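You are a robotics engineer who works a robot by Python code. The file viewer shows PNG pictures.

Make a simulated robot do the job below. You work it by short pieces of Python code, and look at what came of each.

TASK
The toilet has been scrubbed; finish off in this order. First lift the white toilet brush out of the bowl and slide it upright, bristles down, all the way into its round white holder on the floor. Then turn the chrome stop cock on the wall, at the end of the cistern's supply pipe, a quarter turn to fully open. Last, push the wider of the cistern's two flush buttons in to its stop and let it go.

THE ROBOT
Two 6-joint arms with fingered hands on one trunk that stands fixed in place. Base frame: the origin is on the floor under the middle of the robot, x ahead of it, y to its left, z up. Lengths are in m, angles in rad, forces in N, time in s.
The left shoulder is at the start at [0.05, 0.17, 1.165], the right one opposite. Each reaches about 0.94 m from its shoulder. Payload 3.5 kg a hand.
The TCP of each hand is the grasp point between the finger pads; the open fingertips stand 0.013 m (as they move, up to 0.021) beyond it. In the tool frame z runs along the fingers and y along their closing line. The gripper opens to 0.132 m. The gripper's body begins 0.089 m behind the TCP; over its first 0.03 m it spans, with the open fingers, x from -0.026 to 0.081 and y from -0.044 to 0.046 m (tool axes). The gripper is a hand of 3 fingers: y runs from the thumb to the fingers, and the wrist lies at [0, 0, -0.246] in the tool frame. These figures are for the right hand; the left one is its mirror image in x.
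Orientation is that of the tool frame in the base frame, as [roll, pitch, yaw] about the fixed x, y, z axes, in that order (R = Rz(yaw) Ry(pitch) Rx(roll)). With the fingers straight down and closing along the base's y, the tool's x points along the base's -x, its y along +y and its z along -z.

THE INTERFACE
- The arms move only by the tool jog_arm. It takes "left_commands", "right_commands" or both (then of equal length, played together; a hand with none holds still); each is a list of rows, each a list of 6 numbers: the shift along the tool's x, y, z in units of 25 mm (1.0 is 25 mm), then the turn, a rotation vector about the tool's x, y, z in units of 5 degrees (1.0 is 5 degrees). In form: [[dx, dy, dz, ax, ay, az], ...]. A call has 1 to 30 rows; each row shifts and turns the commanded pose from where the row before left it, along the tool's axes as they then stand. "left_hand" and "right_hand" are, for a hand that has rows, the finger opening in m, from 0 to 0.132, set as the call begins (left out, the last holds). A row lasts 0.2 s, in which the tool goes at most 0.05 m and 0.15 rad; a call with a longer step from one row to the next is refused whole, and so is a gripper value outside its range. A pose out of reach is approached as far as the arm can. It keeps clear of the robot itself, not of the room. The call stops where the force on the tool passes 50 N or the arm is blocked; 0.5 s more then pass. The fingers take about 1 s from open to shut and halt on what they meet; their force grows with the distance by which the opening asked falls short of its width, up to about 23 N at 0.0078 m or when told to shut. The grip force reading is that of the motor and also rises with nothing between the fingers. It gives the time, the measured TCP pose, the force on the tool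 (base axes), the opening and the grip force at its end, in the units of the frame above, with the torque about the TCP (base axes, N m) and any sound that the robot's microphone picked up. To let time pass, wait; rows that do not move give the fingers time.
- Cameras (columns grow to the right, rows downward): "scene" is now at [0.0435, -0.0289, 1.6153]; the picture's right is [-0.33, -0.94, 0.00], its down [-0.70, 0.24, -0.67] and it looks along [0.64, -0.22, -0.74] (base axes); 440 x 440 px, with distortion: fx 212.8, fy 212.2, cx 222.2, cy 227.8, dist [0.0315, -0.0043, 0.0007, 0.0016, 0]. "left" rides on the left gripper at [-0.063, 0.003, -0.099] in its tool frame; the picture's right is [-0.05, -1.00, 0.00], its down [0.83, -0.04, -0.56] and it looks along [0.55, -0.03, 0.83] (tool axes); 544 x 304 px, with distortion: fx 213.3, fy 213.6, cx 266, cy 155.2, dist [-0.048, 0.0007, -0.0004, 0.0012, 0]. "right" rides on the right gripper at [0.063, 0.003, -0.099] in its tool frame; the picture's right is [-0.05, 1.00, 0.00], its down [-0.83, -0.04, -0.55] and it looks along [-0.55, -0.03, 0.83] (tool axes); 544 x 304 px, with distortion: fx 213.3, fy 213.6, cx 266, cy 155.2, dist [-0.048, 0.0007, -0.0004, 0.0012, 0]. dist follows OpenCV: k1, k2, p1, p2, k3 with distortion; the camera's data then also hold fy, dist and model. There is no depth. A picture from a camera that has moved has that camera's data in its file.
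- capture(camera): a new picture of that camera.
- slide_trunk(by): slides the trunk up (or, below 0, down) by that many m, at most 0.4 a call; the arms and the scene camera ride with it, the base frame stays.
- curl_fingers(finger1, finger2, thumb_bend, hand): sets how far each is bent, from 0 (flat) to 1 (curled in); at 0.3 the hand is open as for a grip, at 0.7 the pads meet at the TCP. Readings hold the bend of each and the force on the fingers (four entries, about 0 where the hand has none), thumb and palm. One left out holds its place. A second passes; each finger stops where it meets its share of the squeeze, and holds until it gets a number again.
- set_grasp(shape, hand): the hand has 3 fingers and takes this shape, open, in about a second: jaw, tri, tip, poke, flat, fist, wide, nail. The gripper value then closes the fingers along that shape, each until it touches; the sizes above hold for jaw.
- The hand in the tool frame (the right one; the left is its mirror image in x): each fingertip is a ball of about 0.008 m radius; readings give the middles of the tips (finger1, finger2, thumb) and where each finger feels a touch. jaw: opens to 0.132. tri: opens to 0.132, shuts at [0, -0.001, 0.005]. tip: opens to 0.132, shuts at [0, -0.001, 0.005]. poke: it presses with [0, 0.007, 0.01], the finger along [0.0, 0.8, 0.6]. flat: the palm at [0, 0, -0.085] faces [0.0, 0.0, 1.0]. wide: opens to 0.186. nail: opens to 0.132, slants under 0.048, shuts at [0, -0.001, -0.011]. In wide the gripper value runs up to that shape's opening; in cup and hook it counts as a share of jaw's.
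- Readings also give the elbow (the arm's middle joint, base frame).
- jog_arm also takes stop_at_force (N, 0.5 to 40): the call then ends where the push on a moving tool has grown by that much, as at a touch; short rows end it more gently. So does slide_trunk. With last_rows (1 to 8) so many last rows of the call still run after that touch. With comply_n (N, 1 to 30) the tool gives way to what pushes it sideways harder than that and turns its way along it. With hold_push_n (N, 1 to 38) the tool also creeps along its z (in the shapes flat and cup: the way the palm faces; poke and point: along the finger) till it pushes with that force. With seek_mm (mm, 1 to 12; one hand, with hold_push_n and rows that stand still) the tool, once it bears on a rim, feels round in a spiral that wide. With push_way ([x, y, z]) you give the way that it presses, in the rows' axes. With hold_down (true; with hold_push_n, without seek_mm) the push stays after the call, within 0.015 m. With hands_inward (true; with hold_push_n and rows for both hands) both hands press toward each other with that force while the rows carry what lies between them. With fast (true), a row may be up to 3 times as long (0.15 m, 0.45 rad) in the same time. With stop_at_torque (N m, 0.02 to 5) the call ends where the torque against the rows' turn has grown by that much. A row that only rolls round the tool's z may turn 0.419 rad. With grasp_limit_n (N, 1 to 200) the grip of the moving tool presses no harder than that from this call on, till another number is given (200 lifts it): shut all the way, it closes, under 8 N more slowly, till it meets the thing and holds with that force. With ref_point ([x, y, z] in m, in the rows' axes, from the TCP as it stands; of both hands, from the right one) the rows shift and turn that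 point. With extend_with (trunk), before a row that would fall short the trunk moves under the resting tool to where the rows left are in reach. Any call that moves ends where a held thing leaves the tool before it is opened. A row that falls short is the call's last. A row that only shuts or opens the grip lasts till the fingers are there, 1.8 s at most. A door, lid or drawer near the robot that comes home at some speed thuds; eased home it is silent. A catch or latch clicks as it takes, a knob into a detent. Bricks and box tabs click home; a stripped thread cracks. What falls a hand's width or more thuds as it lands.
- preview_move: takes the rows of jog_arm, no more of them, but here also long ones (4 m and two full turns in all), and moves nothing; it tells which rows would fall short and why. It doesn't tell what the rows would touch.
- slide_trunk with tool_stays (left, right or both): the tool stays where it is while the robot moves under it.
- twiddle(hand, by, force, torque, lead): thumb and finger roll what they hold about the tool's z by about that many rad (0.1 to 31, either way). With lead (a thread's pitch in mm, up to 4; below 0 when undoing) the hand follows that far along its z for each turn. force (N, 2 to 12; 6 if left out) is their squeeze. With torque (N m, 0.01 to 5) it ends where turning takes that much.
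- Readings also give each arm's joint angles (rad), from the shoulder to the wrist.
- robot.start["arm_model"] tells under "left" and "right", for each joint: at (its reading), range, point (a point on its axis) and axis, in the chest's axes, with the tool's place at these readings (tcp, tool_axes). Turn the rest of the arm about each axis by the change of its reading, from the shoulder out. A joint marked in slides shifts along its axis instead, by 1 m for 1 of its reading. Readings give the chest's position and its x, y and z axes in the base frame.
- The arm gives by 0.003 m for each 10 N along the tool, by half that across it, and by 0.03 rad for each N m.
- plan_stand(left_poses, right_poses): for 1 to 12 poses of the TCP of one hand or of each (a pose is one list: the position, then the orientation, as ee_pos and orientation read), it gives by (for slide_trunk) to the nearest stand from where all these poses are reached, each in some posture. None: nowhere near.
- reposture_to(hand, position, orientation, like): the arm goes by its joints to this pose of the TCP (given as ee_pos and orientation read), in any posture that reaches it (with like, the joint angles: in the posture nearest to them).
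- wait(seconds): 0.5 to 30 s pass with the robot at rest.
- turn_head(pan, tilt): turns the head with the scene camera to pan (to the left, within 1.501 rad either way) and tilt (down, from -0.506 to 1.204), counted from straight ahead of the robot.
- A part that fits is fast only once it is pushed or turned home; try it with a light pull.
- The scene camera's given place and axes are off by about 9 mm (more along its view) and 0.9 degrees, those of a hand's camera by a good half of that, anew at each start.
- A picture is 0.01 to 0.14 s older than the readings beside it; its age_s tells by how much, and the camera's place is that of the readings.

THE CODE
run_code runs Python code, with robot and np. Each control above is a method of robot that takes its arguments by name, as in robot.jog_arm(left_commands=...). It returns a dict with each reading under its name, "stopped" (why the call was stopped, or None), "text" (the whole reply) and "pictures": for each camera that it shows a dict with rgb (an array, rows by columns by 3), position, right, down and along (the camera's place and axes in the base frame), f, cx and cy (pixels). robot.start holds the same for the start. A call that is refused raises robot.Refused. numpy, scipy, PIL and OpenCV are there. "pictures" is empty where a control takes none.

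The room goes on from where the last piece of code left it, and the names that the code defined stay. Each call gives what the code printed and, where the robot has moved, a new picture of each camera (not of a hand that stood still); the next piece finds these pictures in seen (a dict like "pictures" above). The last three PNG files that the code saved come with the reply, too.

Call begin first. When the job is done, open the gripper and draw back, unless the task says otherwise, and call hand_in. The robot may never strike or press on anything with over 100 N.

Request:
begin()

```text
The code runs in /workdir/runs/start0.
time: 0.0
left_ee_pos: [0.6837, 0.1696, 1.1054]
left_orientation: [3.141, 0.0, 3.141]
left_wrist_force: [-0.3, -0.3, -0.1]
left_torque: [0.0, 0.01, -0.03]
left_gripper_width: 0.1318
left_grip_force: 0.1
left_shape: jaw
left_bend: [0.3, 0.3, 0.3]
left_finger forces: [0.0, 0.0, 0.1, 0.0, 0.0, 0.0]
left_fingertips: [[-0.0118, 0.0736, 0.0049], [0.0127, 0.074, 0.0047], [0.0, -0.0747, 0.004]]
left_joint angles: [0.0, 1.859, 0.0, 0.239, 0.0, -1.859, 1.571]
left_elbow: [0.5888, 0.1705, 1.3251]
right_ee_pos: [0.6825, -0.1707, 1.0796]
right_orientation: [-3.141, -0.001, 3.141]
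right_wrist_force: [0.3, -0.2, -0.2]
right_torque: [0.0, 0.01, 0.01]
right_gripper_width: 0.1319
right_grip_force: 0.1
right_shape: jaw
right_bend: [0.3, 0.3, 0.3]
right_finger forces: [0.1, 0.0, 0.1, 0.0, 0.0, 0.0]
right_fingertips: [[0.0122, 0.0747, 0.0052], [-0.0122, 0.0735, 0.0046], [-0.0003, -0.0753, 0.0043]]
right_joint angles: [0.0, 1.82, 0.0, 0.232, 0.0, -1.82, -1.571]
right_elbow: [0.5867, -0.1702, 1.3033]
trunk travel left (down, up): [-0.65, 0.06]
chest position: [-0.0004, -0.0005, 1.1645]
chest axes: [[1.0, 0.0, -0.0004], [0.0, 1.0, 0.0], [0.0004, 0.0, 1.0]]
head pan, tilt: [-0.335, 0.831]
at 0 s; pictures: scene, right, left
```

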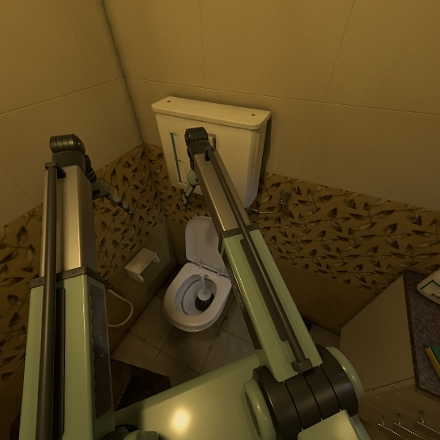

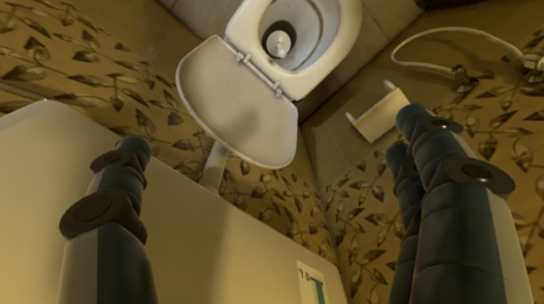

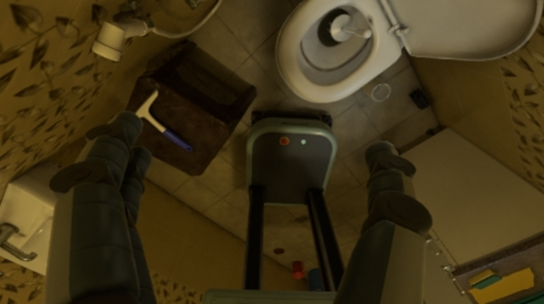

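```python
from PIL import Image
import cv2, json
S=robot.start
print(S.keys())
for k,p in S['pictures'].items():
    print(k,{a:(b if a!='rgb' else b.shape) for a,b in p.items()})
    Image.fromarray(p['rgb']).resize((p['rgb'].shape[1]*3,p['rgb'].shape[0]*3),Image.LANCZOS).save(f'{k}.png')
print(json.dumps(S['arm_model'],default=str))
print(S['text'])
```

```text
dict_keys(['stopped', 'text', 'time', 'left_ee_pos', 'left_orientation', 'left_wrist_force', 'left_torque', 'left_gripper_width', 'left_grip_force', 'left_shape', 'left_bend', 'left_finger forces', 'left_fingertips', 'left_joint angles', 'left_elbow', 'right_ee_pos', 'right_orientation', 'right_wrist_force', 'right_torque', 'right_gripper_width', 'right_grip_force', 'right_shape', 'right_bend', 'right_finger forces', 'right_fingertips', 'right_joint angles', 'right_elbow', 'trunk travel left (down, up)', 'chest position', 'chest axes', 'head pan, tilt', 'pictures', 'arm_model'])
scene {'position': array([ 0.0435, -0.0289,  1.6153]), 'right': array([-3.290e-01, -9.443e-01,  1.000e-04]), 'down': array([-0.6973,  0.2428, -0.6744]), 'along': array([ 0.6368, -0.222 , -0.7384]), 'f': 212.8, 'cx': 222.2, 'cy': 227.8, 'fy': 212.2, 'dist': array([ 0.0315, -0.0043,  0.0007,  0.0016,  0.    ]), 'model': 'radial', 'age_s': 0.048, 'rgb': (440, 440, 3)}
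right {'position': array([ 0.6196, -0.1669,  1.1802]), 'right': array([5.210e-02, 9.986e-01, 3.000e-04]), 'down': array([ 0.8316, -0.0437,  0.5535]), 'along': array([ 0.5528, -0.0286, -0.8328]), 'f': 213.3, 'cx': 266.0, 'cy': 155.2, 'fy': 213.6, 'dist': array([-0.048 ,  0.0007, -0.0004,  0.0012,  0.    ]), 'model': 'radial', 'age_s': 0.019, 'rgb': (304, 544, 3)}
left {'position': array([0.7443, 0.1731, 1.2027]), 'right': array([ 5.300e-02, -9.986e-01, -5.000e-04]), 'down': array([-0.8303, -0.0444,  0.5555]), 'along': array([-0.5547, -0.029 , -0.8315]), 'f': 213.3, 'cx': 266.0, 'cy': 155.2, 'fy': 213.6, 'dist': array([-0.048 ,  0.0007, -0.0004,  0.0012,  0.    ]), 'model': 'radial', 'age_s': 0.049, 'rgb': (304, 544, 3)}
{"left": {"at": [0.0, 1.8586, 0.0, 0.23946, 0.0, -1.85843, 1.57062], "range": [[-1.8675, 1.8675], [0.66323, 2.40855], [0.0, 0.0], [0.0, 0.27925], [-2.86234, 2.86234], [-2.00713, 2.00713], [-3.00197, 3.00197]], "point": [[0.0496, 0.17, -0.1293], [0.0495, 0.17, 0.0007], [0.3372, 0.17, 0.086], [0.586, 0.17, 0.1597], [0.586, 0.17, 0.1597], [0.6818, 0.17, 0.1881], [0.6819, 0.17, 0.1231]], "axis": [[-0.0004, 0.0, 1.0], [0.0001, -1.0, 0.0], [0.0, 0.0, 0.0], [0.9588, 0.0, 0.2842], [-0.9588, 0.0, -0.2842], [0.0001, -1.0, 0.0], [-0.0005, 0.0, 1.0]], "slides": [false, false, false, true, false, false, false], "tcp": [0.6819, 0.17, -0.0582], "tool_axes": [[-1.0, 0.0, -0.0005], [0.0, 1.0, 0.0], [0.0005, 0.0, -1.0]]}, "right": {"at": [0.0, 1.82125, 0.0, 0.2323, 0.0, -1.82125, -1.5708], "range": [[-1.8675, 1.8675], [0.66323, 2.40855], [0.0, 0.0], [0.0, 0.27925], [-2.86234, 2.86234], [-2.00713, 2.00713], [-3.00197, 3.00197]], "point": [[0.0496, -0.17, -0.1293], [0.0495, -0.17, 0.0007], [0.3401, -0.17, 0.0752], [0.5846, -0.17, 0.1378], [0.5846, -0.17, 0.1378], [0.6815, -0.17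, 0.1626], [0.6815, -0.17, 0.0976]], "axis": [[0.0004, 0.0, -1.0], [0.0, -1.0, 0.0], [0.0, 0.0, 0.0], [0.9687, 0.0, 0.2482], [0.9687, 0.0, 0.2482], [-0.0001, -1.0, 0.0], [0.0004, 0.0, -1.0]], "slides": [false, false, false, true, false, false, false], "tcp": [0.6816, -0.17, -0.0837], "tool_axes": [[-1.0, 0.0001, -0.0004], [0.0001, 1.0, 0.0], [0.0004, 0.0, -1.0]]}}
time: 0.0
left_ee_pos: [0.6837, 0.1696, 1.1054]
left_orientation: [3.141, 0.0, 3.141]
left_wrist_force: [-0.3, -0.3, -0.1]
left_torque: [0.0, 0.01, -0.03]
left_gripper_width: 0.1318
left_grip_force: 0.1
left_shape: jaw
left_bend: [0.3, 0.3, 0.3]
left_finger forces: [0.0, 0.0, 0.1, 0.0, 0.0, 0.0]
left_fingertips: [[-0.0118, 0.0736, 0.0049], [0.0127, 0.074, 0.0047], [0.0, -0.0747, 0.004]]
left_joint angles: [0.0, 1.859, 0.0, 0.239, 0.0, -1.859, 1.571]
left_elbow: [0.5888, 0.1705, 1.3251]
right_ee_pos: [0.6825, -0.1707, 1.0796]
right_orientation: [-3.141, -0.001, 3.141]
right_wrist_force: [0.3, -0.2, -0.2]
right_torque: [0.0, 0.01, 0.01]
right_gripper_width: 0.1319
right_grip_force: 0.1
right_shape: jaw
right_bend: [0.3, 0.3, 0.3]
right_finger forces: [0.1, 0.0, 0.1, 0.0, 0.0, 0.0]
right_fingertips: [[0.0122, 0.0747, 0.0052], [-0.0122, 0.0735, 0.0046], [-0.0003, -0.0753, 0.0043]]
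right_joint angles: [0.0, 1.82, 0.0, 0.232, 0.0, -1.82, -1.571]
right_elbow: [0.5867, -0.1702, 1.3033]
trunk travel left (down, up): [-0.65, 0.06]
chest position: [-0.0004, -0.0005, 1.1645]
chest axes: [[1.0, 0.0, -0.0004], [0.0, 1.0, 0.0], [0.0004, 0.0, 1.0]]
head pan, tilt: [-0.335, 0.831]
at 0 s; pictures: scene.png, right.png, left.png
```

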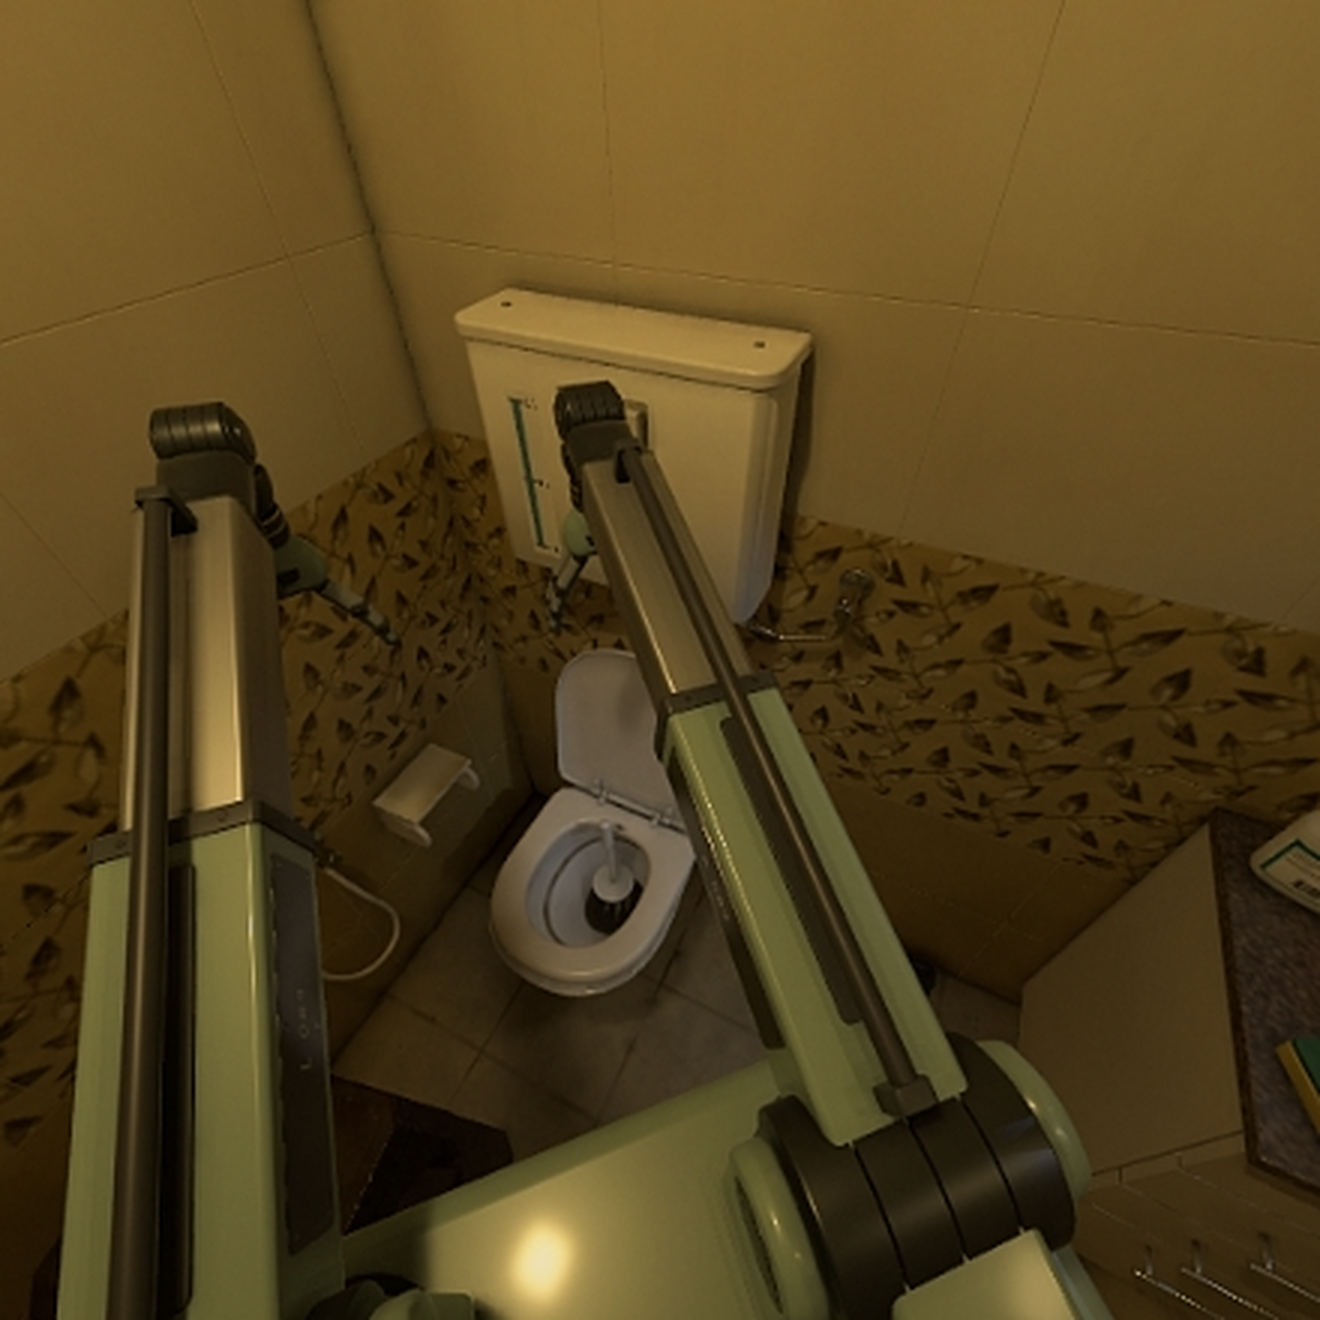

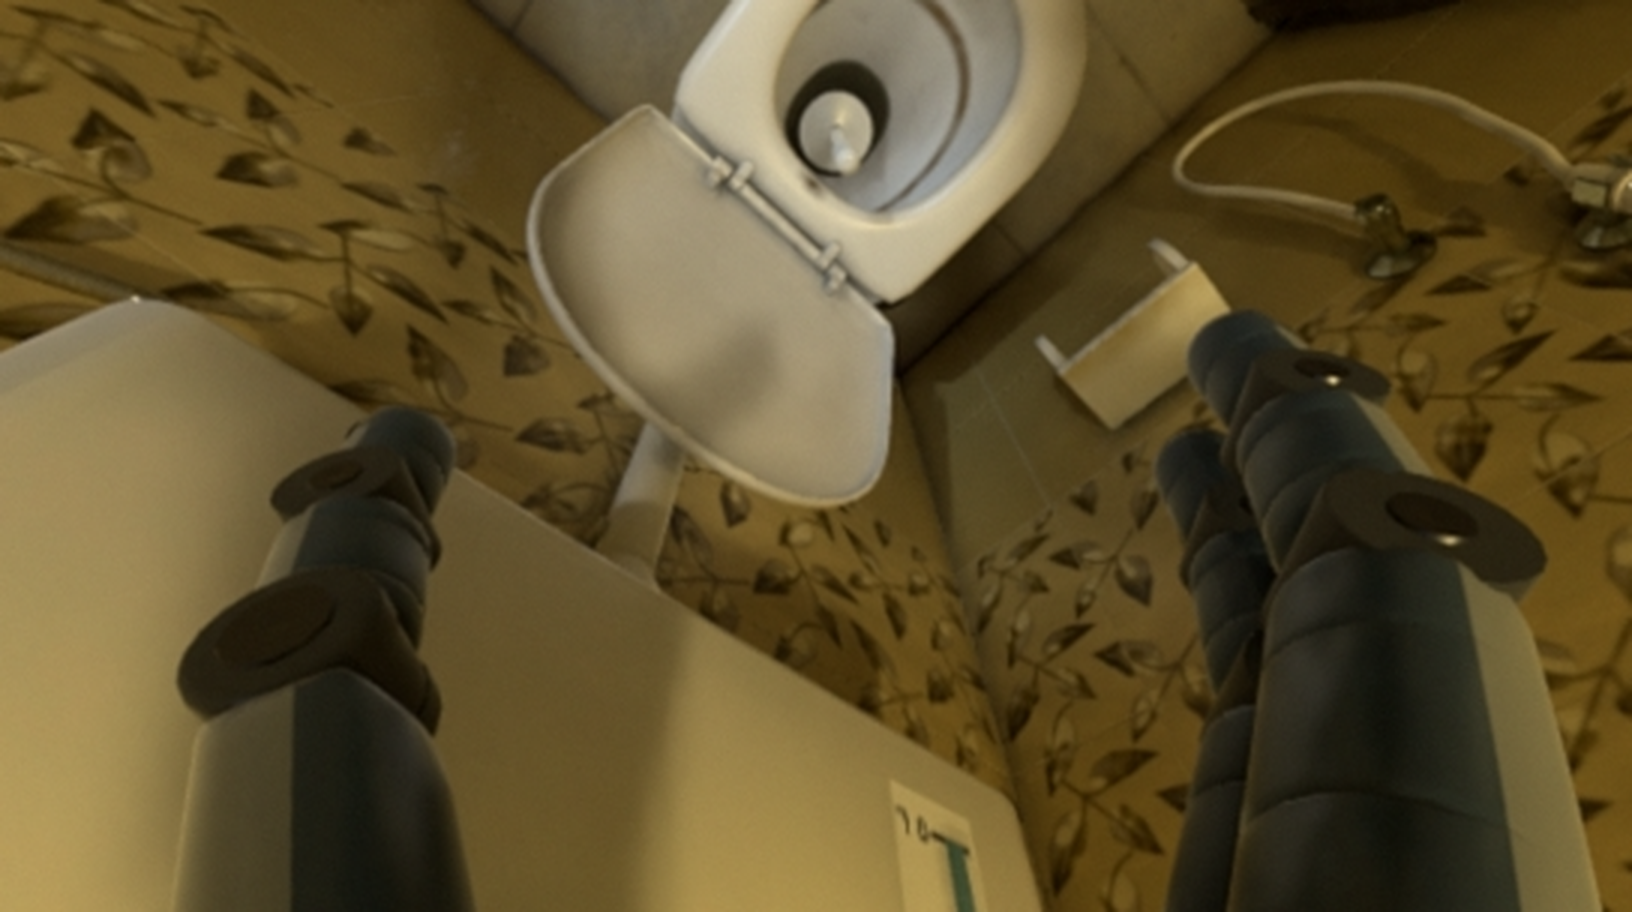

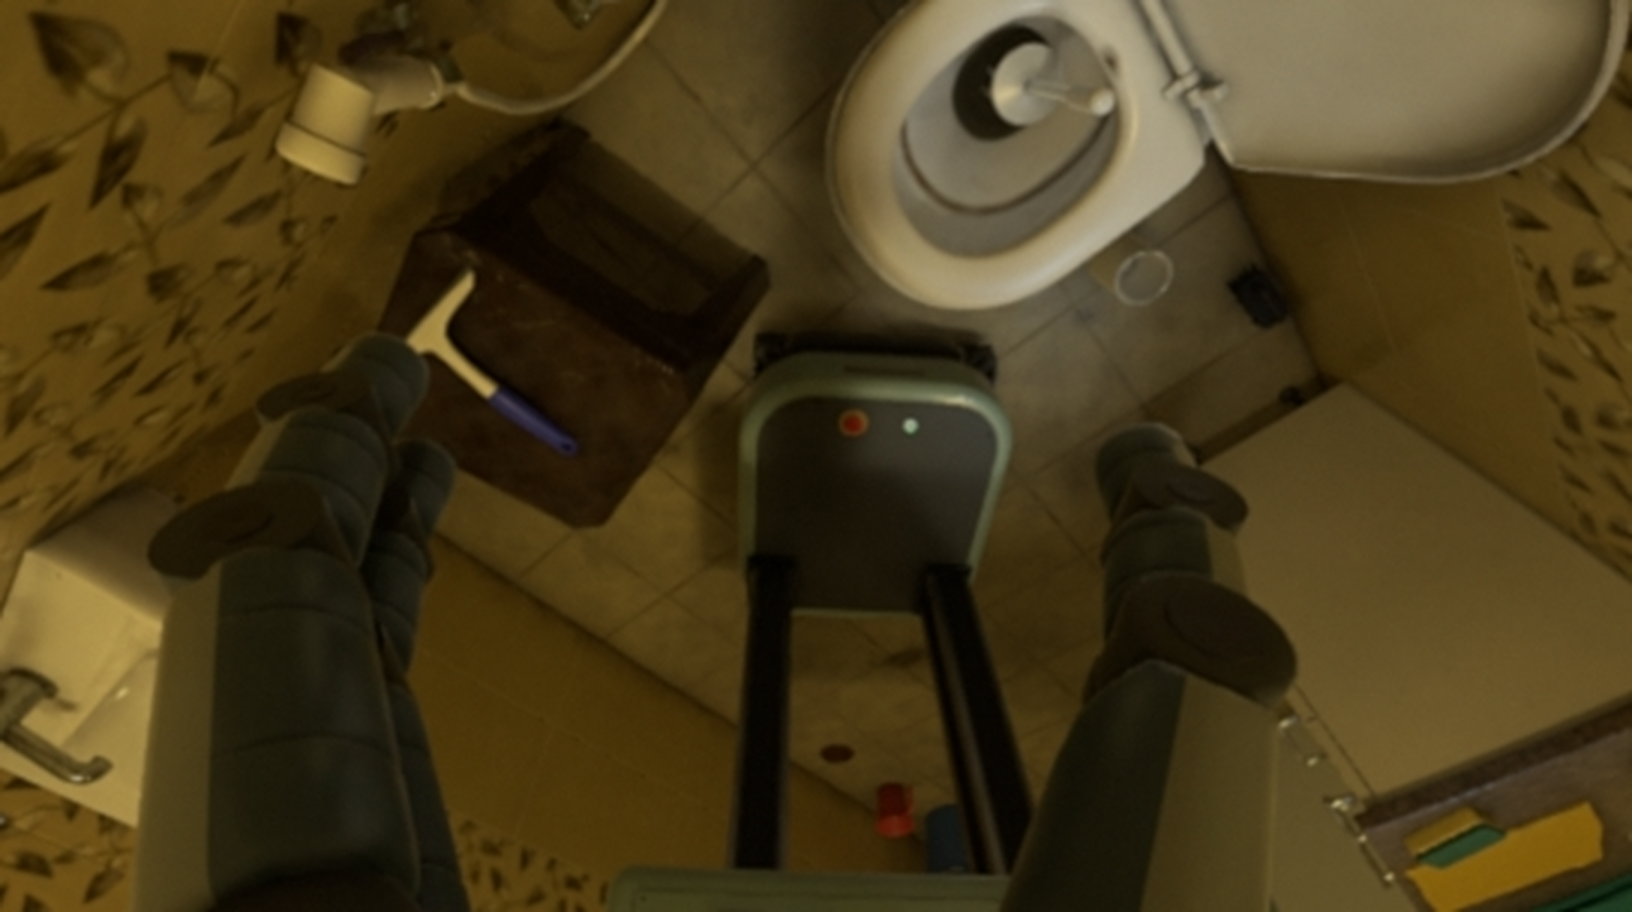

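```python
from scipy.spatial.transform import Rotation as Rot
np.set_printoptions(precision=4,suppress=True)
def Kof(p): return np.array([[p['f'],0,p['cx']],[0,p.get('fy',p['f']),p['cy']],[0,0,1.]])
def Rc(p): return np.array([p['right'],p['down'],p['along']]).T
def ray(p,u,v):
    x=cv2.undistortPointsIter(np.array([[[u,v]]],float),Kof(p),np.array(p['dist'],float),None,None,(3,50,1e-9))[0,0]
    d=Rc(p)@np.array([x[0],x[1],1.]); return np.array(p['position']),d/np.linalg.norm(d)
def proj(p,X):
    X=np.atleast_2d(X).astype(float); c=(X-p['position'])@Rc(p)
    uv,_=cv2.projectPoints(c,np.zeros(3),np.zeros(3),Kof(p),np.array(p['dist'],float)); return uv[:,0,:].squeeze()
def tri(*obs):
    A=np.zeros((3,3));b=np.zeros(3);rs=[]
    for p,u,v in obs:
        o,d=ray(p,u,v);M=np.eye(3)-np.outer(d,d);A+=M;b+=M@o;rs.append((o,M))
    X=np.linalg.solve(A,b); return X,[round(float(np.linalg.norm(M@(X-o))),4) for o,M in rs]
def onz(p,u,v,z):
    o,d=ray(p,u,v); return o+d*(z-o[2])/d[2]
def onplane(p,u,v,P,n):
    o,d=ray(p,u,v); return o+d*np.dot(P-o,n)/np.dot(d,n)
def up(u,s): return (u+0.5)/s-0.5
def crop(p,u0,v0,u1,v1,s,name,gain=None,grid=True):
    im=p['rgb'][v0:v1,u0:u1].astype(float)
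    if gain is None:
        lo=np.percentile(im,0.5);hi=np.percentile(im.reshape(-1,3),99.7,axis=0)
        im=np.clip((im-lo)/(hi-lo),0,1)**0.8*255
    else: im=np.clip(im*gain,0,255)
    im=cv2.resize(im.astype(np.uint8),None,fx=s,fy=s,interpolation=cv2.INTER_CUBIC)
    if grid:
        st=10 if (u1-u0)<=160 else 20 if (u1-u0)<=300 else 50
        for u in range((u0//st+1)*st,u1,st):
            x=int((u-u0+0.5)*s); cv2.line(im,(x,0),(x,10),(255,0,0),1); cv2.putText(im,str(u),(x-12,22),0,0.4,(255,0,0),1)
        for v in range((v0//st+1)*st,v1,st):
            y=int((v-v0+0.5)*s); cv2.line(im,(0,y),(10,y),(255,0,0),1); cv2.putText(im,str(v),(12,y+4),0,0.4,(255,0,0),1)
    Image.fromarray(im).save(name); return im
P0=S['pictures']
s,r,l=P0['scene'],P0['right'],P0['left']
def o3(p,u,v): return (p,up(u,3),up(v,3))
print('brush top',tri(o3(s,606,828),o3(r,846,162),o3(l,1102,102)))
print('brush disc',tri(o3(s,612,884),o3(r,836,128),o3(l,1026,85)))
print('holder floor',onz(*o3(l,1120,268),0), 'rim', onz(*o3(l,1143,277),0.12))
print('corner',onz(*o3(r,900,372),0), onz(*o3(r,480,10),0),onz(*o3(r,1270,40),0))
print('wall floor',onz(*o3(l,1235,180),0),onz(*o3(l,1325,380),0), onz(*o3(s,1020,1000),0))
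print('hinge',tri(o3(r,835,265),o3(l,1195,90),o3(s,603,792)))
crop(l,320,40,460,140,8,'a.png')
crop(s,230,170,310,230,12,'b.png')
crop(s,150,200,250,340,8,'c.png')
```

```text
brush top (array([ 0.7152, -0.1297,  0.4639]), [0.0089, 0.009, 0.0083])
brush disc (array([ 0.7141, -0.1269,  0.208 ]), [0.0069, 0.0056, 0.0101])
holder floor [ 0.426  -0.4524  0.    ] rim [ 0.4452 -0.4353  0.12  ]
corner [1.1849 0.0082 0.    ] [ 0.5333 -0.6562  0.    ] [0.6306 0.5814 0.    ]
wall floor [ 0.5959 -0.6118  0.    ] [ 0.2233 -0.9785  0.    ] [ 0.2242 -0.9605  0.    ]
hinge (array([ 0.7482, -0.1451,  0.5901]), [0.0413, 0.0195, 0.0356])
at 0 s; pictures: a.png, b.png, c.png
```

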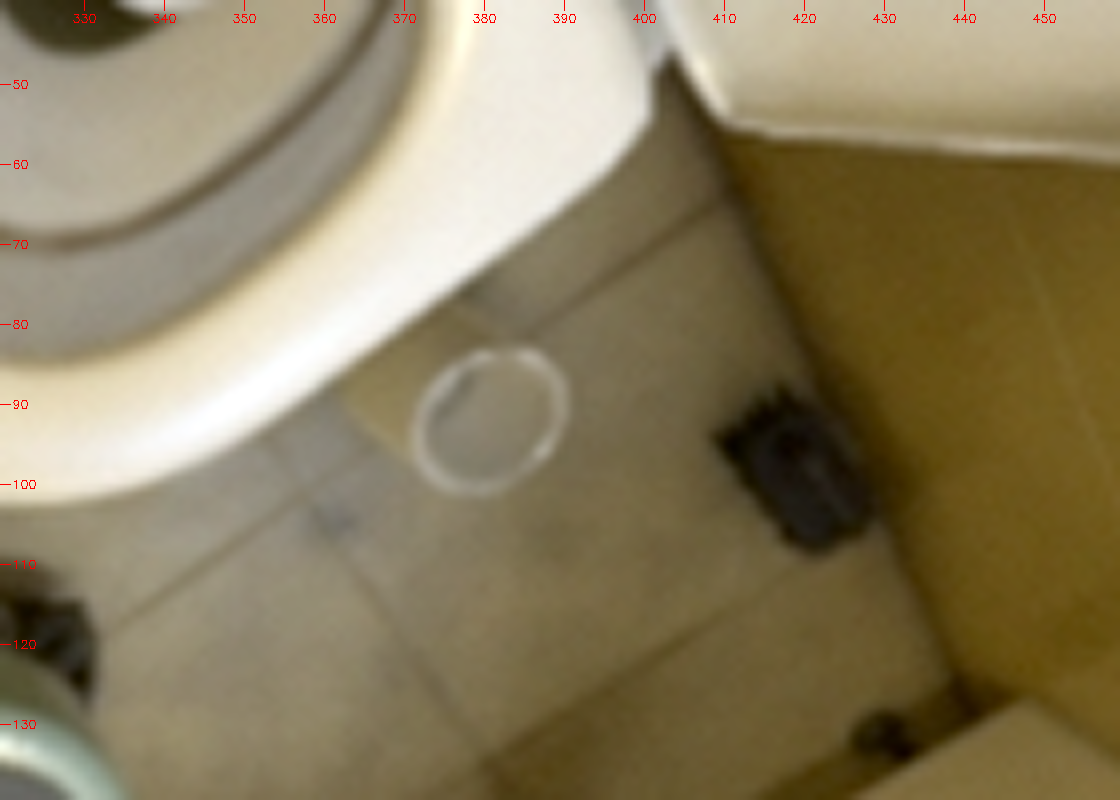

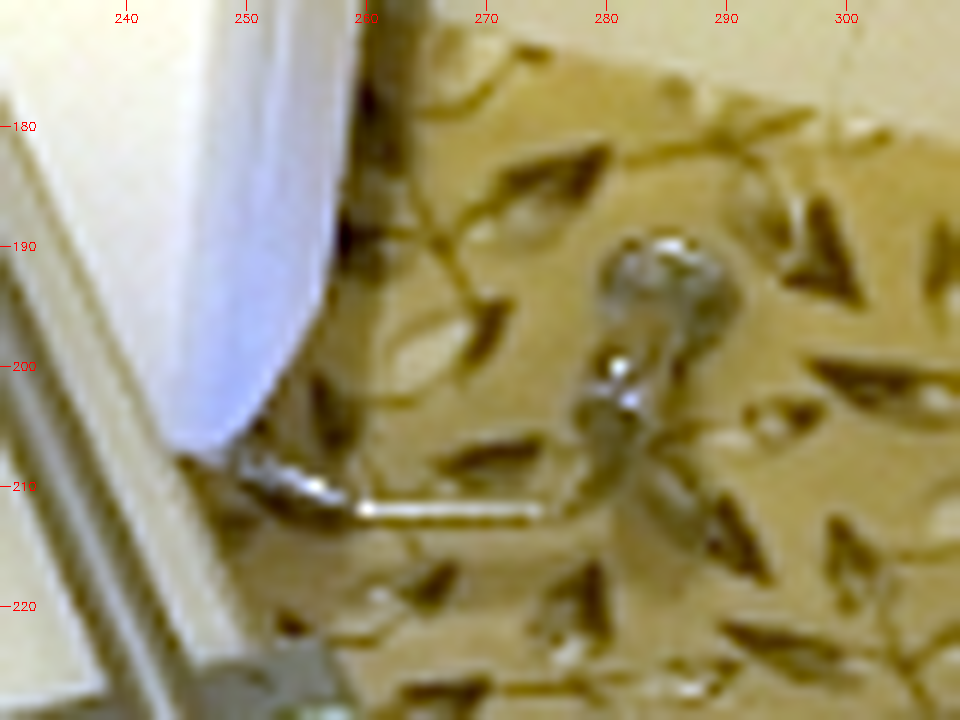

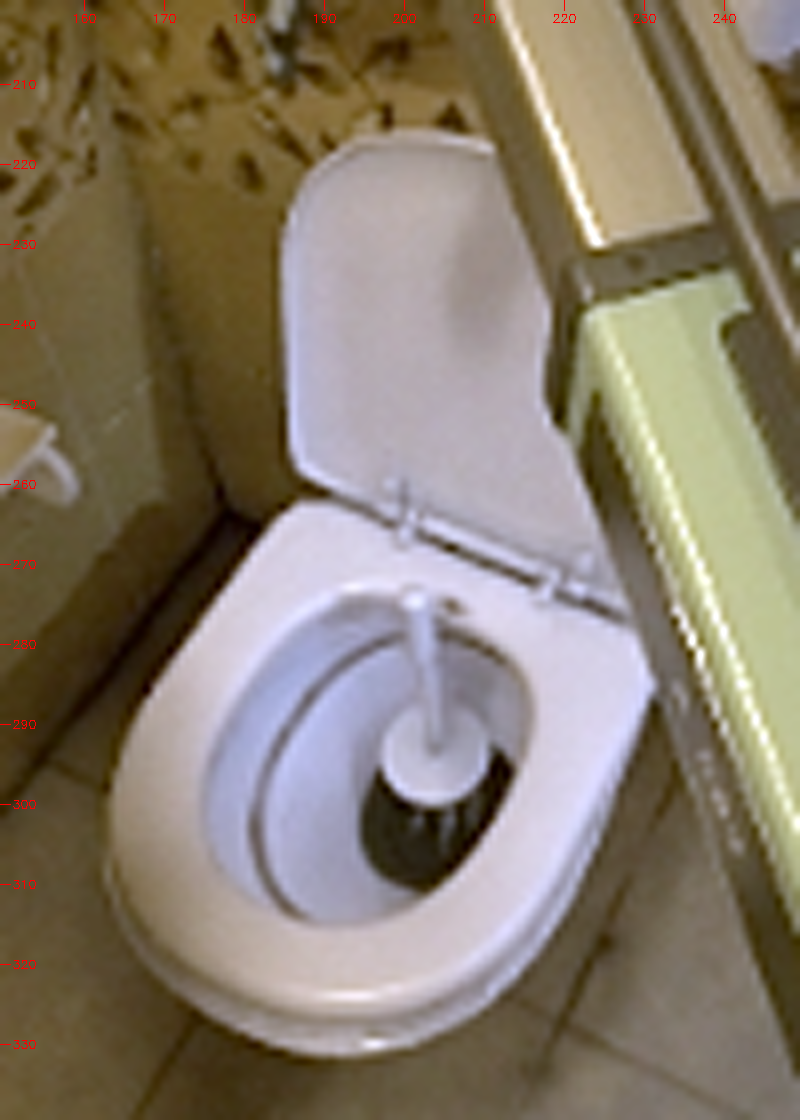

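```python
ST=dict(S)
def upd(r):
    for k,v in r.items():
        if k!='pictures': ST[k]=v
    return r
def pose(h): return np.array(ST[h+'_ee_pos'],float),Rot.from_euler('xyz',ST[h+'_orientation']).as_matrix()
def rows_between(p0,R0,p1,R1,step=0.025,astep=0.10,n=None):
    rv=Rot.from_matrix(R0.T@R1).as_rotvec()
    if n is None: n=max(1,int(np.ceil(max(np.linalg.norm(p1-p0)/step,np.linalg.norm(rv)/astep)-1e-9)))
    rows=[];R=R0.copy()
    for i in range(n):
        d=R.T@((p1-p0)/n); rows.append([float(x) for x in np.r_[d/0.025,np.degrees(rv/n)/5]])
        R=R@Rot.from_rotvec(rv/n).as_matrix()
    return rows
def show(h):
    print(h,'t',ST['time'],'pos',ST[h+'_ee_pos'],'ori',ST[h+'_orientation'],'F',ST[h+'_wrist_force'],'T',ST[h+'_torque'],'w',ST[h+'_gripper_width'],'g',ST[h+'_grip_force'],'q',ST[h+'_joint angles'],'chest',ST['chest position'][2],'stop',ST.get('stopped'))
def extra(r):
    keys=('time','left_','right_','trunk travel','chest','head pan')
    for ln in r['text'].split('\n'):
        if ln.strip() and not ln.startswith(keys): print('   >>',ln)
def goto(h,p=None,R=None,step=0.025,astep=0.10,hand=None,quiet=False,**kw):
    p0,R0=pose(h)
    p=p0 if p is None else np.array(p,float); R=R0 if R is None else R
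    rows=rows_between(p0,R0,p,R,step,astep)
    for i in range(0,len(rows),30):
        a={h+'_commands':rows[i:i+30]}
        if hand is not None: a[h+'_hand']=hand
        r=upd(robot.jog_arm(**a,**kw)); extra(r)
        if r['stopped']: break
    if not quiet: show(h)
    return r
def prev(h,p,R=None):
    p0,R0=pose(h); R=R0 if R is None else R
    rows=rows_between(p0,R0,np.array(p,float),R,0.05,0.15)
    if len(rows)>30: rows=rows_between(p0,R0,np.array(p,float),R,n=30)
    print(robot.preview_move(**{h+'_commands':rows})['text'])
def Rzx(z,x):
    z=np.array(z,float);z/=np.linalg.norm(z);x=np.array(x,float);x=x-z*(x@z);x/=np.linalg.norm(x)
    return np.array([x,np.cross(z,x),z]).T
def eul(R): return Rot.from_matrix(R).as_euler('xyz')
def cap(c): return robot.capture(camera=c)['pictures'][c]
AM=S['arm_model']
def fk(h,q):
    m=AM[h];T=np.eye(4)
    for i in range(7):
        a=np.array(m['axis'][i]);P=np.array(m['point'][i]);d=q[i]-m['at'][i];Ti=np.eye(4)
        if np.linalg.norm(a)<0.5: continue
        if m['slides'][i]: Ti[:3,3]=a*d
        else:
            Ri=Rot.from_rotvec(a*d).as_matrix();Ti[:3,:3]=Ri;Ti[:3,3]=P-Ri@P
        T=T@Ti
    return T[:3,:3]@m['tcp']+T[:3,3],T[:3,:3]@np.array(m['tool_axes']).T
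from scipy.optimize import least_squares
def ik(h,p,R,cz=None,q0=None):
    cz=ST['chest position'][2] if cz is None else cz
    q0=np.array(ST[h+'_joint angles'] if q0 is None else q0,float)
    def f(q):
        pp,RR=fk(h,q); return np.r_[pp+[0,0,cz]-p,0.3*Rot.from_matrix(RR.T@R).as_rotvec(),q[2]]
    q=least_squares(f,q0).x; rg=np.array(AM[h]['range'])
    bad=[i for i in (0,1,3,4,5,6) if not rg[i,0]<=q[i]<=rg[i,1]]
    return q.round(3),bad
W0=np.array([1.185,0.008,0]);N=np.array([-0.714,0.70,0]);N/=np.linalg.norm(N);Tt=np.array([-N[1],N[0],0]);Z=np.array([0,0,1.])
def room(p): p=np.array(p);return np.array([(p-W0)@Tt,(p-W0)@N,p[2]])
def base(a,b,c): return W0+a*Tt+b*N+c*Z
print(Tt,room([0.715,-0.128,0.46]),room([0.445,-0.435,0.12]),room([0.05,-0.17,1.165]),room([0.05,0.17,1.165]))
print('valve',room(onplane(s,285,194,W0,N)),onplane(s,285,194,W0,N))
for uv in [(268,111),(170,97),(152,106),(256,126)]: print(uv,room(onplane(s,*uv,W0,N)),room(onplane(s,*uv,W0+0.14*N,N)))
print('cab',room(onz(*o3(s,1020,1000),0)),room(onplane(*o3(s,1215,812),W0,N)))
pt=np.array([0.44,-0.36,1.08]); print(room(pt),ik('right',pt,pose('right')[1]))
prev('right',pt)
```

```text
[-0.7001 -0.7141  0.    ] [0.4261 0.2404 0.46  ] [0.8344 0.2183 0.12  ] [0.9217 0.6859 1.165 ] [0.6789 0.9239 1.165 ]
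valve [0.7584 0.     1.023 ] [ 0.6541 -0.5335  1.023 ]
(268, 111) [0.6278 0.     1.3405] [0.6629 0.14   1.3892]
(170, 97) [ 0.2214 -0.      1.3328] [0.3286 0.14   1.3829]
(152, 106) [ 0.1182 -0.      1.2855] [0.2436 0.14   1.344 ]
(256, 126) [0.5916 0.     1.2845] [0.6331 0.14   1.3432]
cab [1.3642 0.0081 0.    ] [1.3265 0.     0.794 ]
[0.7843 0.2744 1.08  ] (array([ 0.452,  1.926, -0.   ,  0.043, -0.001, -1.927, -2.023]), [])
every row is in reach
right fingertips at the last pose, as now bent (base frame): [[0.428, -0.286, 1.075], [0.452, -0.286, 1.075], [0.44, -0.435, 1.076]]
at 0 s; pictures: scene
```

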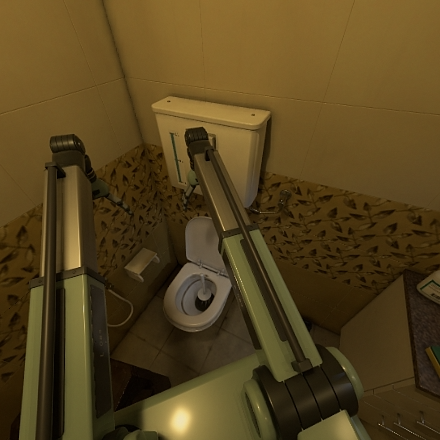

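```python
RD=Rzx([0,0,-1],N)
pt=base(0.76,0.31,1.10);print(pt,ik('right',pt,RD))
goto('right',pt,RD)
```

```text
[ 0.4316 -0.3177  1.1   ] (array([ 0.369,  1.987,  0.   ,  0.028, -0.   , -1.987, -1.164]), [])
   >> right joints allow a turn about the tool's z of: [4.014, -1.745]
right t 3.8 pos [0.4307, -0.318, 1.0989] ori [3.14, -0.001, 2.368] F [-0.3, 0.5, -0.2] T [0.03, -0.01, -0.04] w 0.1319 g 0.0 q [0.372, 1.99, 0.0, 0.026, 0.002, -1.988, -1.166] chest 1.1645 stop None
at 4 s; pictures: scene, right
```

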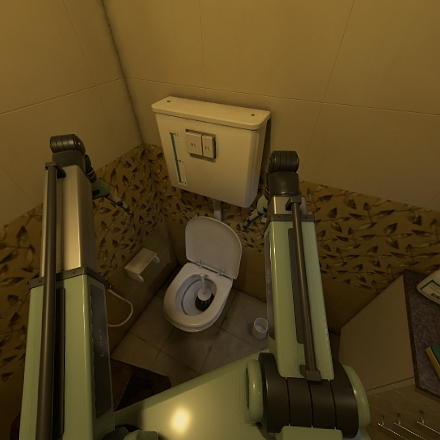

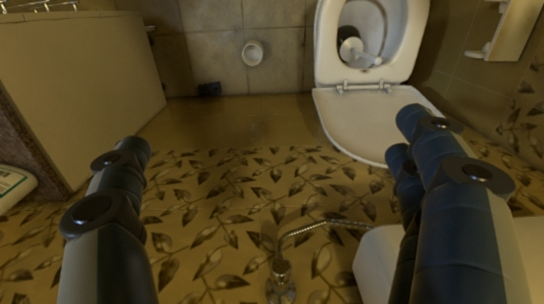

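```python
P1=dict(seen); s1,r1=P1['scene'],P1['right']
crop(s1,160,110,240,180,12,'a.png')
crop(r1,230,20,410,100,7,'b.png')
crop(r1,240,200,380,304,8,'c.png')
```

```text
at 4 s; pictures: a.png, b.png, c.png
```

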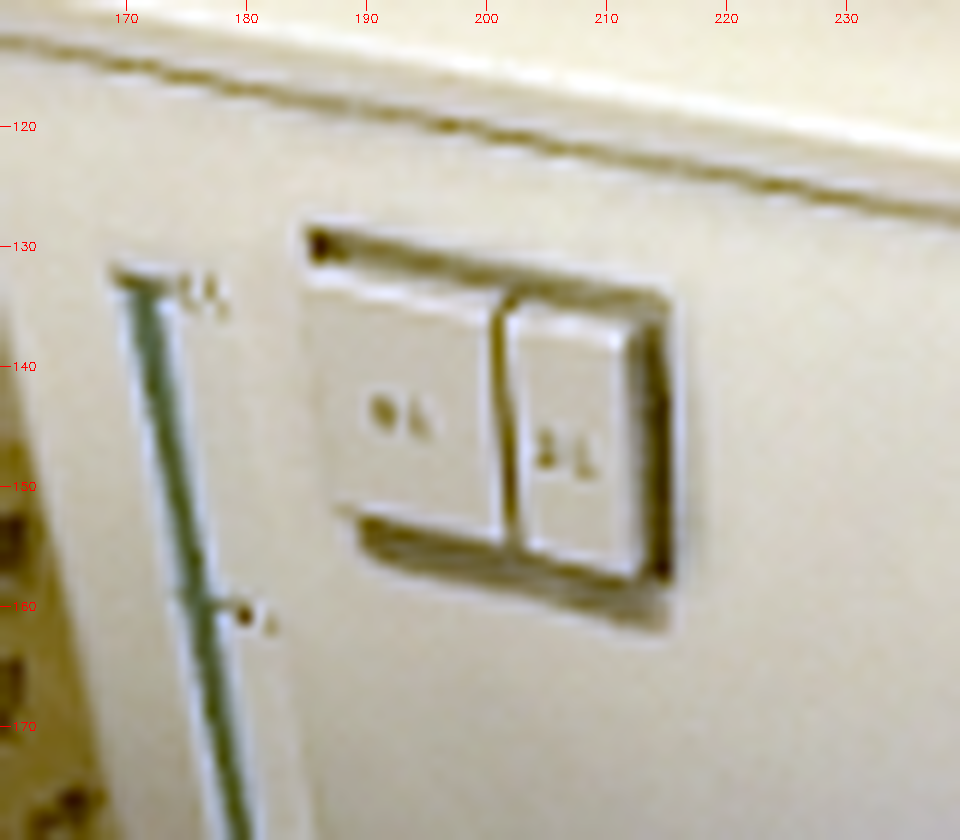

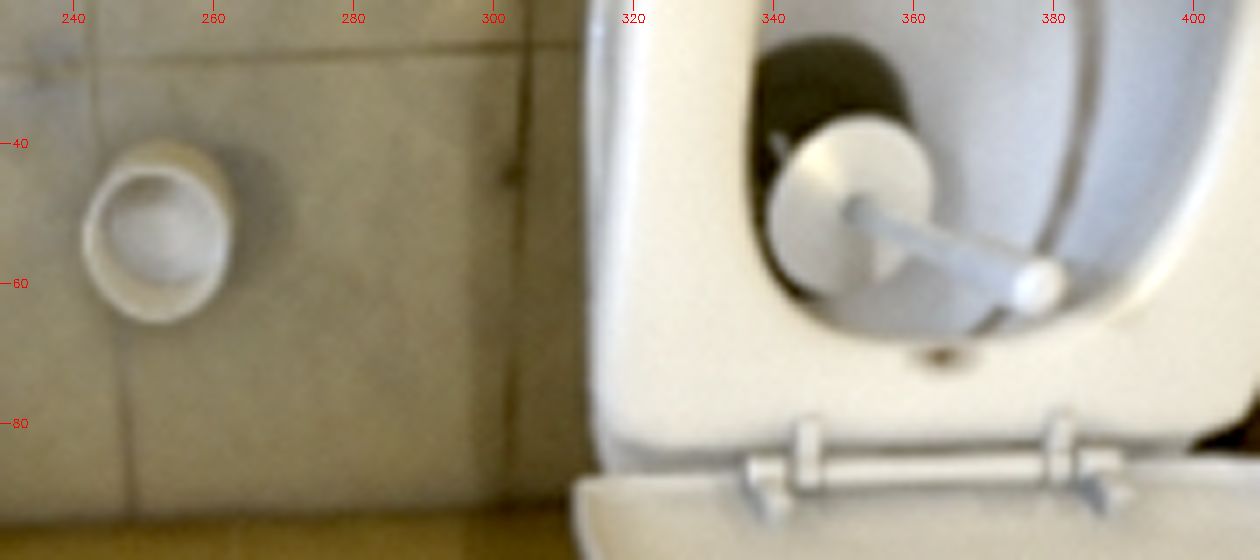

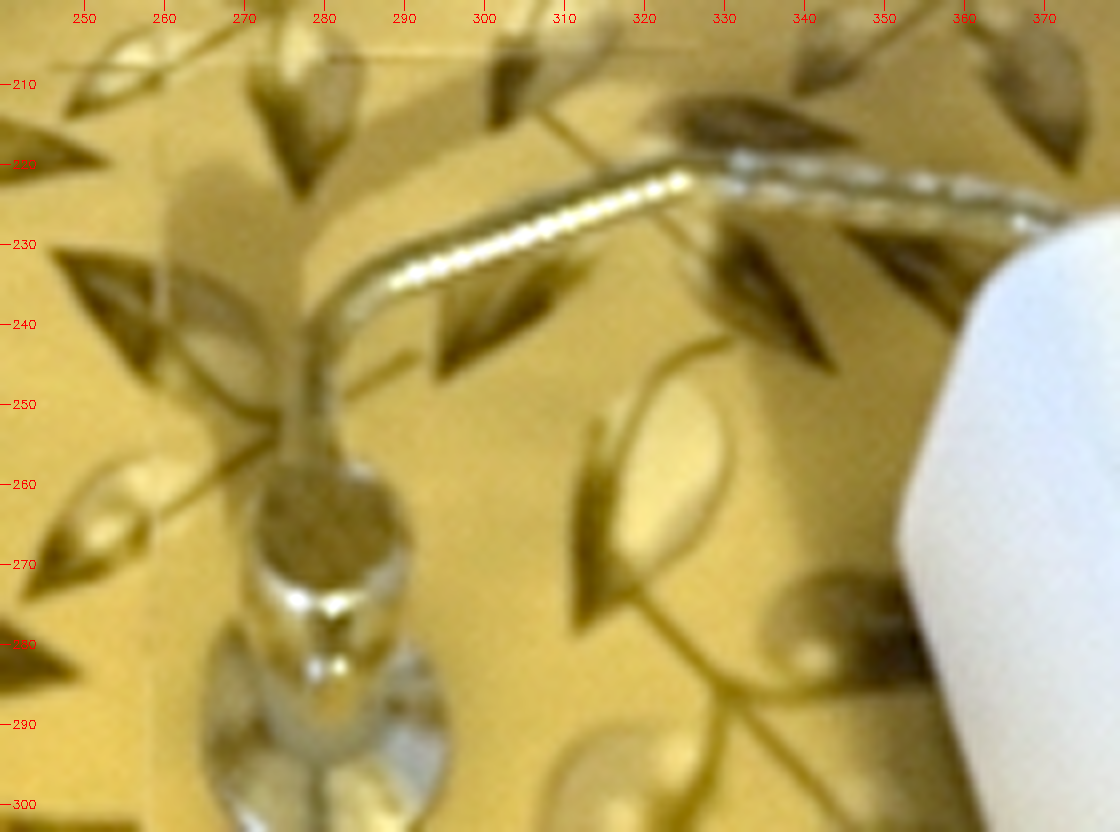

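```python
print('brush top',tri(o3(s,606,828),o3(r,846,162),o3(l,1102,102),(r1,377.8,60.5)))
print('brush top r only',tri(o3(r,846,162),(r1,377.8,60.5)))
print('disc',tri(o3(s,612,884),o3(r,836,128),o3(l,1026,85),(r1,351,49)))
print('disc r only',tri(o3(r,836,128),(r1,351,49)))
crop(s1,230,300,290,350,14,'a.png')
X=tri((r1,251.8,54.5),(l,380.8,91.8),(s1,260.5,325));print('rim',X,room(X[0]))
print(onz(r1,241.5,54,X[0][2]),onz(r1,262.5,54,X[0][2]))
print('knob',tri((r1,280.5,265),(s,280.5,205.5)),room(tri((r1,280.5,265),(s,280.5,205.5))[0]))
print('flange',room(tri((r1,280,291),(s,285,194))[0]))
print('wall floor', room(onz(r1,232,94.5,0)),room(onz(r1,308,91.5,0)))
print('hinge',room(tri((r1,345,86),o3(r,730,172))[0]),room(tri((r1,381,86),o3(r,835,265))[0]))
```

```text
brush top (array([ 0.7158, -0.1253,  0.483 ]), [0.0188, 0.0035, 0.005, 0.0149])
brush top r only (array([ 0.7139, -0.1265,  0.5194]), [0.0006, 0.0006])
disc (array([ 0.7154, -0.1231,  0.2288]), [0.0163, 0.0027, 0.0075, 0.0151])
disc r only (array([ 0.7069, -0.1266,  0.2943]), [0.0013, 0.0013])
rim (array([ 0.4384, -0.4405,  0.093 ]), [0.0123, 0.0091, 0.0135]) [0.843  0.2191 0.093 ]
[ 0.4115 -0.4666  0.093 ] [ 0.4857 -0.399   0.093 ]
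knob (array([ 0.5602, -0.4422,  1.0655]), [0.0062, 0.0062]) [0.7589 0.1309 1.0655]
flange [0.7582 0.0452 1.0581]
wall floor [ 0.9687 -0.0027  0.    ] [ 0.5362 -0.0082  0.    ]
hinge [0.5018 0.1566 0.482 ] [0.3474 0.1417 0.4273]
at 4 s; pictures: a.png
```

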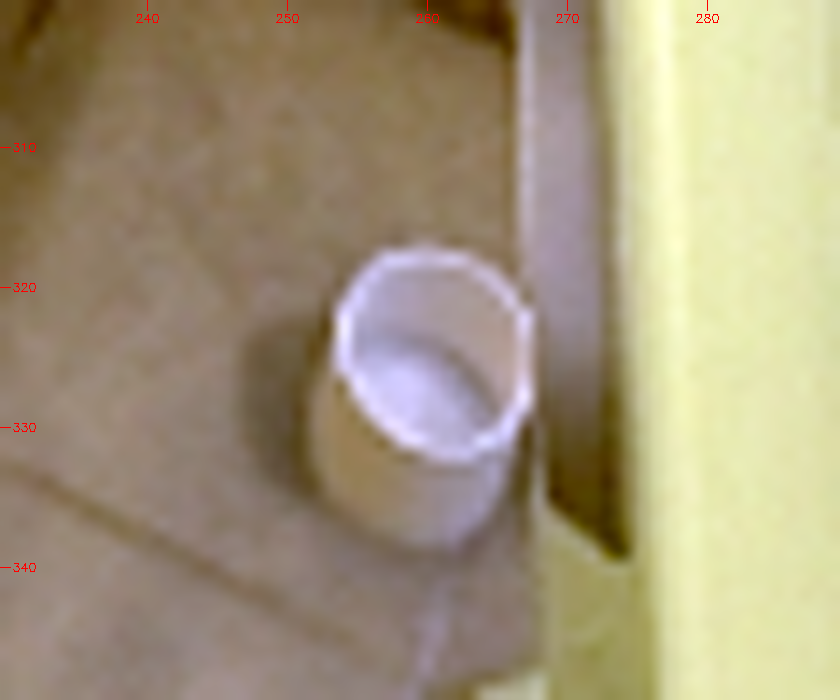

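```python
RL=Rzx([0,0,-1],[-0.25,-0.97,0]); pl=np.array([0.50,0.17,1.09])
print(ik('left',pl,RL),room(pl))
goto('left',pl,RL)
r_=upd(robot.slide_trunk(by=-0.30)); extra(r_); show('left');show('right')
```

```text
(array([ 0.   ,  1.933,  0.   ,  0.062, -0.   , -1.934,  2.889]), []) [0.3639 0.6026 1.09  ]
   >> left joints allow a turn about the tool's z of: [5.76, 0.0]
left t 7.2 pos [0.498, 0.1708, 1.0891] ori [-3.137, 0.003, -1.826] F [0.2, -0.5, -0.2] T [-0.05, 0.0, -0.01] w 0.1318 g 0.1 q [0.002, 1.937, 0.0, 0.059, -0.002, -1.932, 2.887] chest 1.1645 stop None
left t 11.7 pos [0.499, 0.1704, 0.79] ori [-3.137, 0.003, -1.824] F [-0.2, -0.1, -0.3] T [-0.01, 0.0, 0.0] w 0.1318 g 0.1 q [0.002, 1.937, 0.0, 0.059, -0.002, -1.934, 2.887] chest 0.8657 stop None
right t 11.7 pos [0.4308, -0.3177, 0.8002] ori [3.14, -0.001, 2.368] F [0.1, 0.0, -0.1] T [0.02, 0.03, -0.01] w 0.1319 g 0.1 q [0.37, 1.99, 0.0, 0.026, 0.002, -1.988, -1.166] chest 0.8657 stop None
at 12 s; pictures: scene, right, left
```

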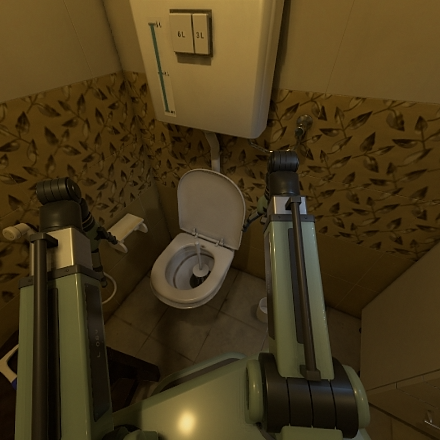

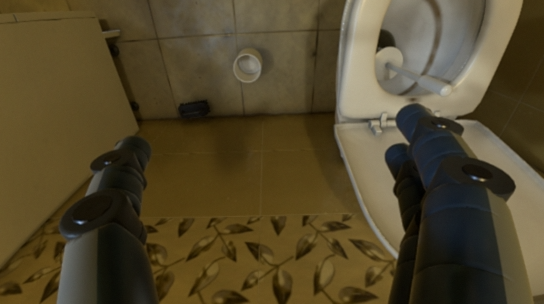

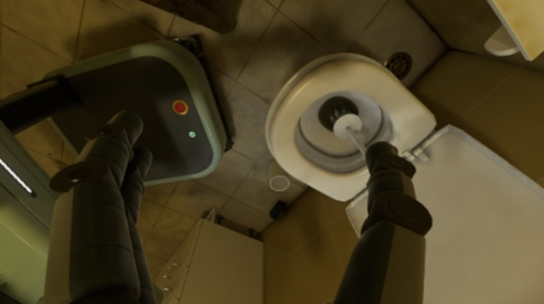

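```python
P2=dict(seen); s2,r2,l2=P2['scene'],P2['right'],P2['left']
VIEWS=[]
def snap(c='right'):
    p=cap(c); VIEWS.append((c,p,pose(c) if c!='scene' else None)); return p
snap()
for pt in [base(0.82,0.32,0.55),base(0.84,0.30,0.36)]:
    print(ik('right',pt,RD)); goto('right',pt,RD); snap()
crop(VIEWS[-1][1],180,20,360,200,5,'a.png')
```

```text
(array([ 0.504,  1.388,  0.   , -0.034, -0.   , -1.389, -1.299]), [3])
   >> right hand out of reach, approached as far as the arm can: row 3 (row 3: joint 3 at its end (1 is at the shoulder); short by 0.013 m and 0.0 rad)
   >> right joints allow a turn about the tool's z of: [4.189, -1.745]
right t 12.8 pos [0.4218, -0.3274, 0.7451] ori [-3.141, -0.007, 2.367] F [0.6, -0.1, 0.1] T [0.03, 0.02, -0.02] w 0.1319 g 0.0 q [0.401, 1.873, 0.0, 0.005, 0.003, -1.88, -1.197] chest 0.8656 stop None
(array([ 0.566,  0.988,  0.   ,  0.053, -0.   , -0.989, -1.362]), [])
   >> right hand out of reach, approached as far as the arm can: row 1 (row 1: joint 3 at its end (1 is at the shoulder); short by 0.013 m and 0.0 rad)
   >> right joints allow a turn about the tool's z of: [4.189, -1.745]
right t 13.5 pos [0.4215, -0.3311, 0.7329] ori [-3.141, -0.007, 2.367] F [1.2, 0.7, 0.2] T [0.0, -0.01, 0.01] w 0.1319 g 0.1 q [0.407, 1.845, 0.0, 0.003, 0.002, -1.854, -1.201] chest 0.8656 stop None
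at 13 s; pictures: scene, right, a.png
```

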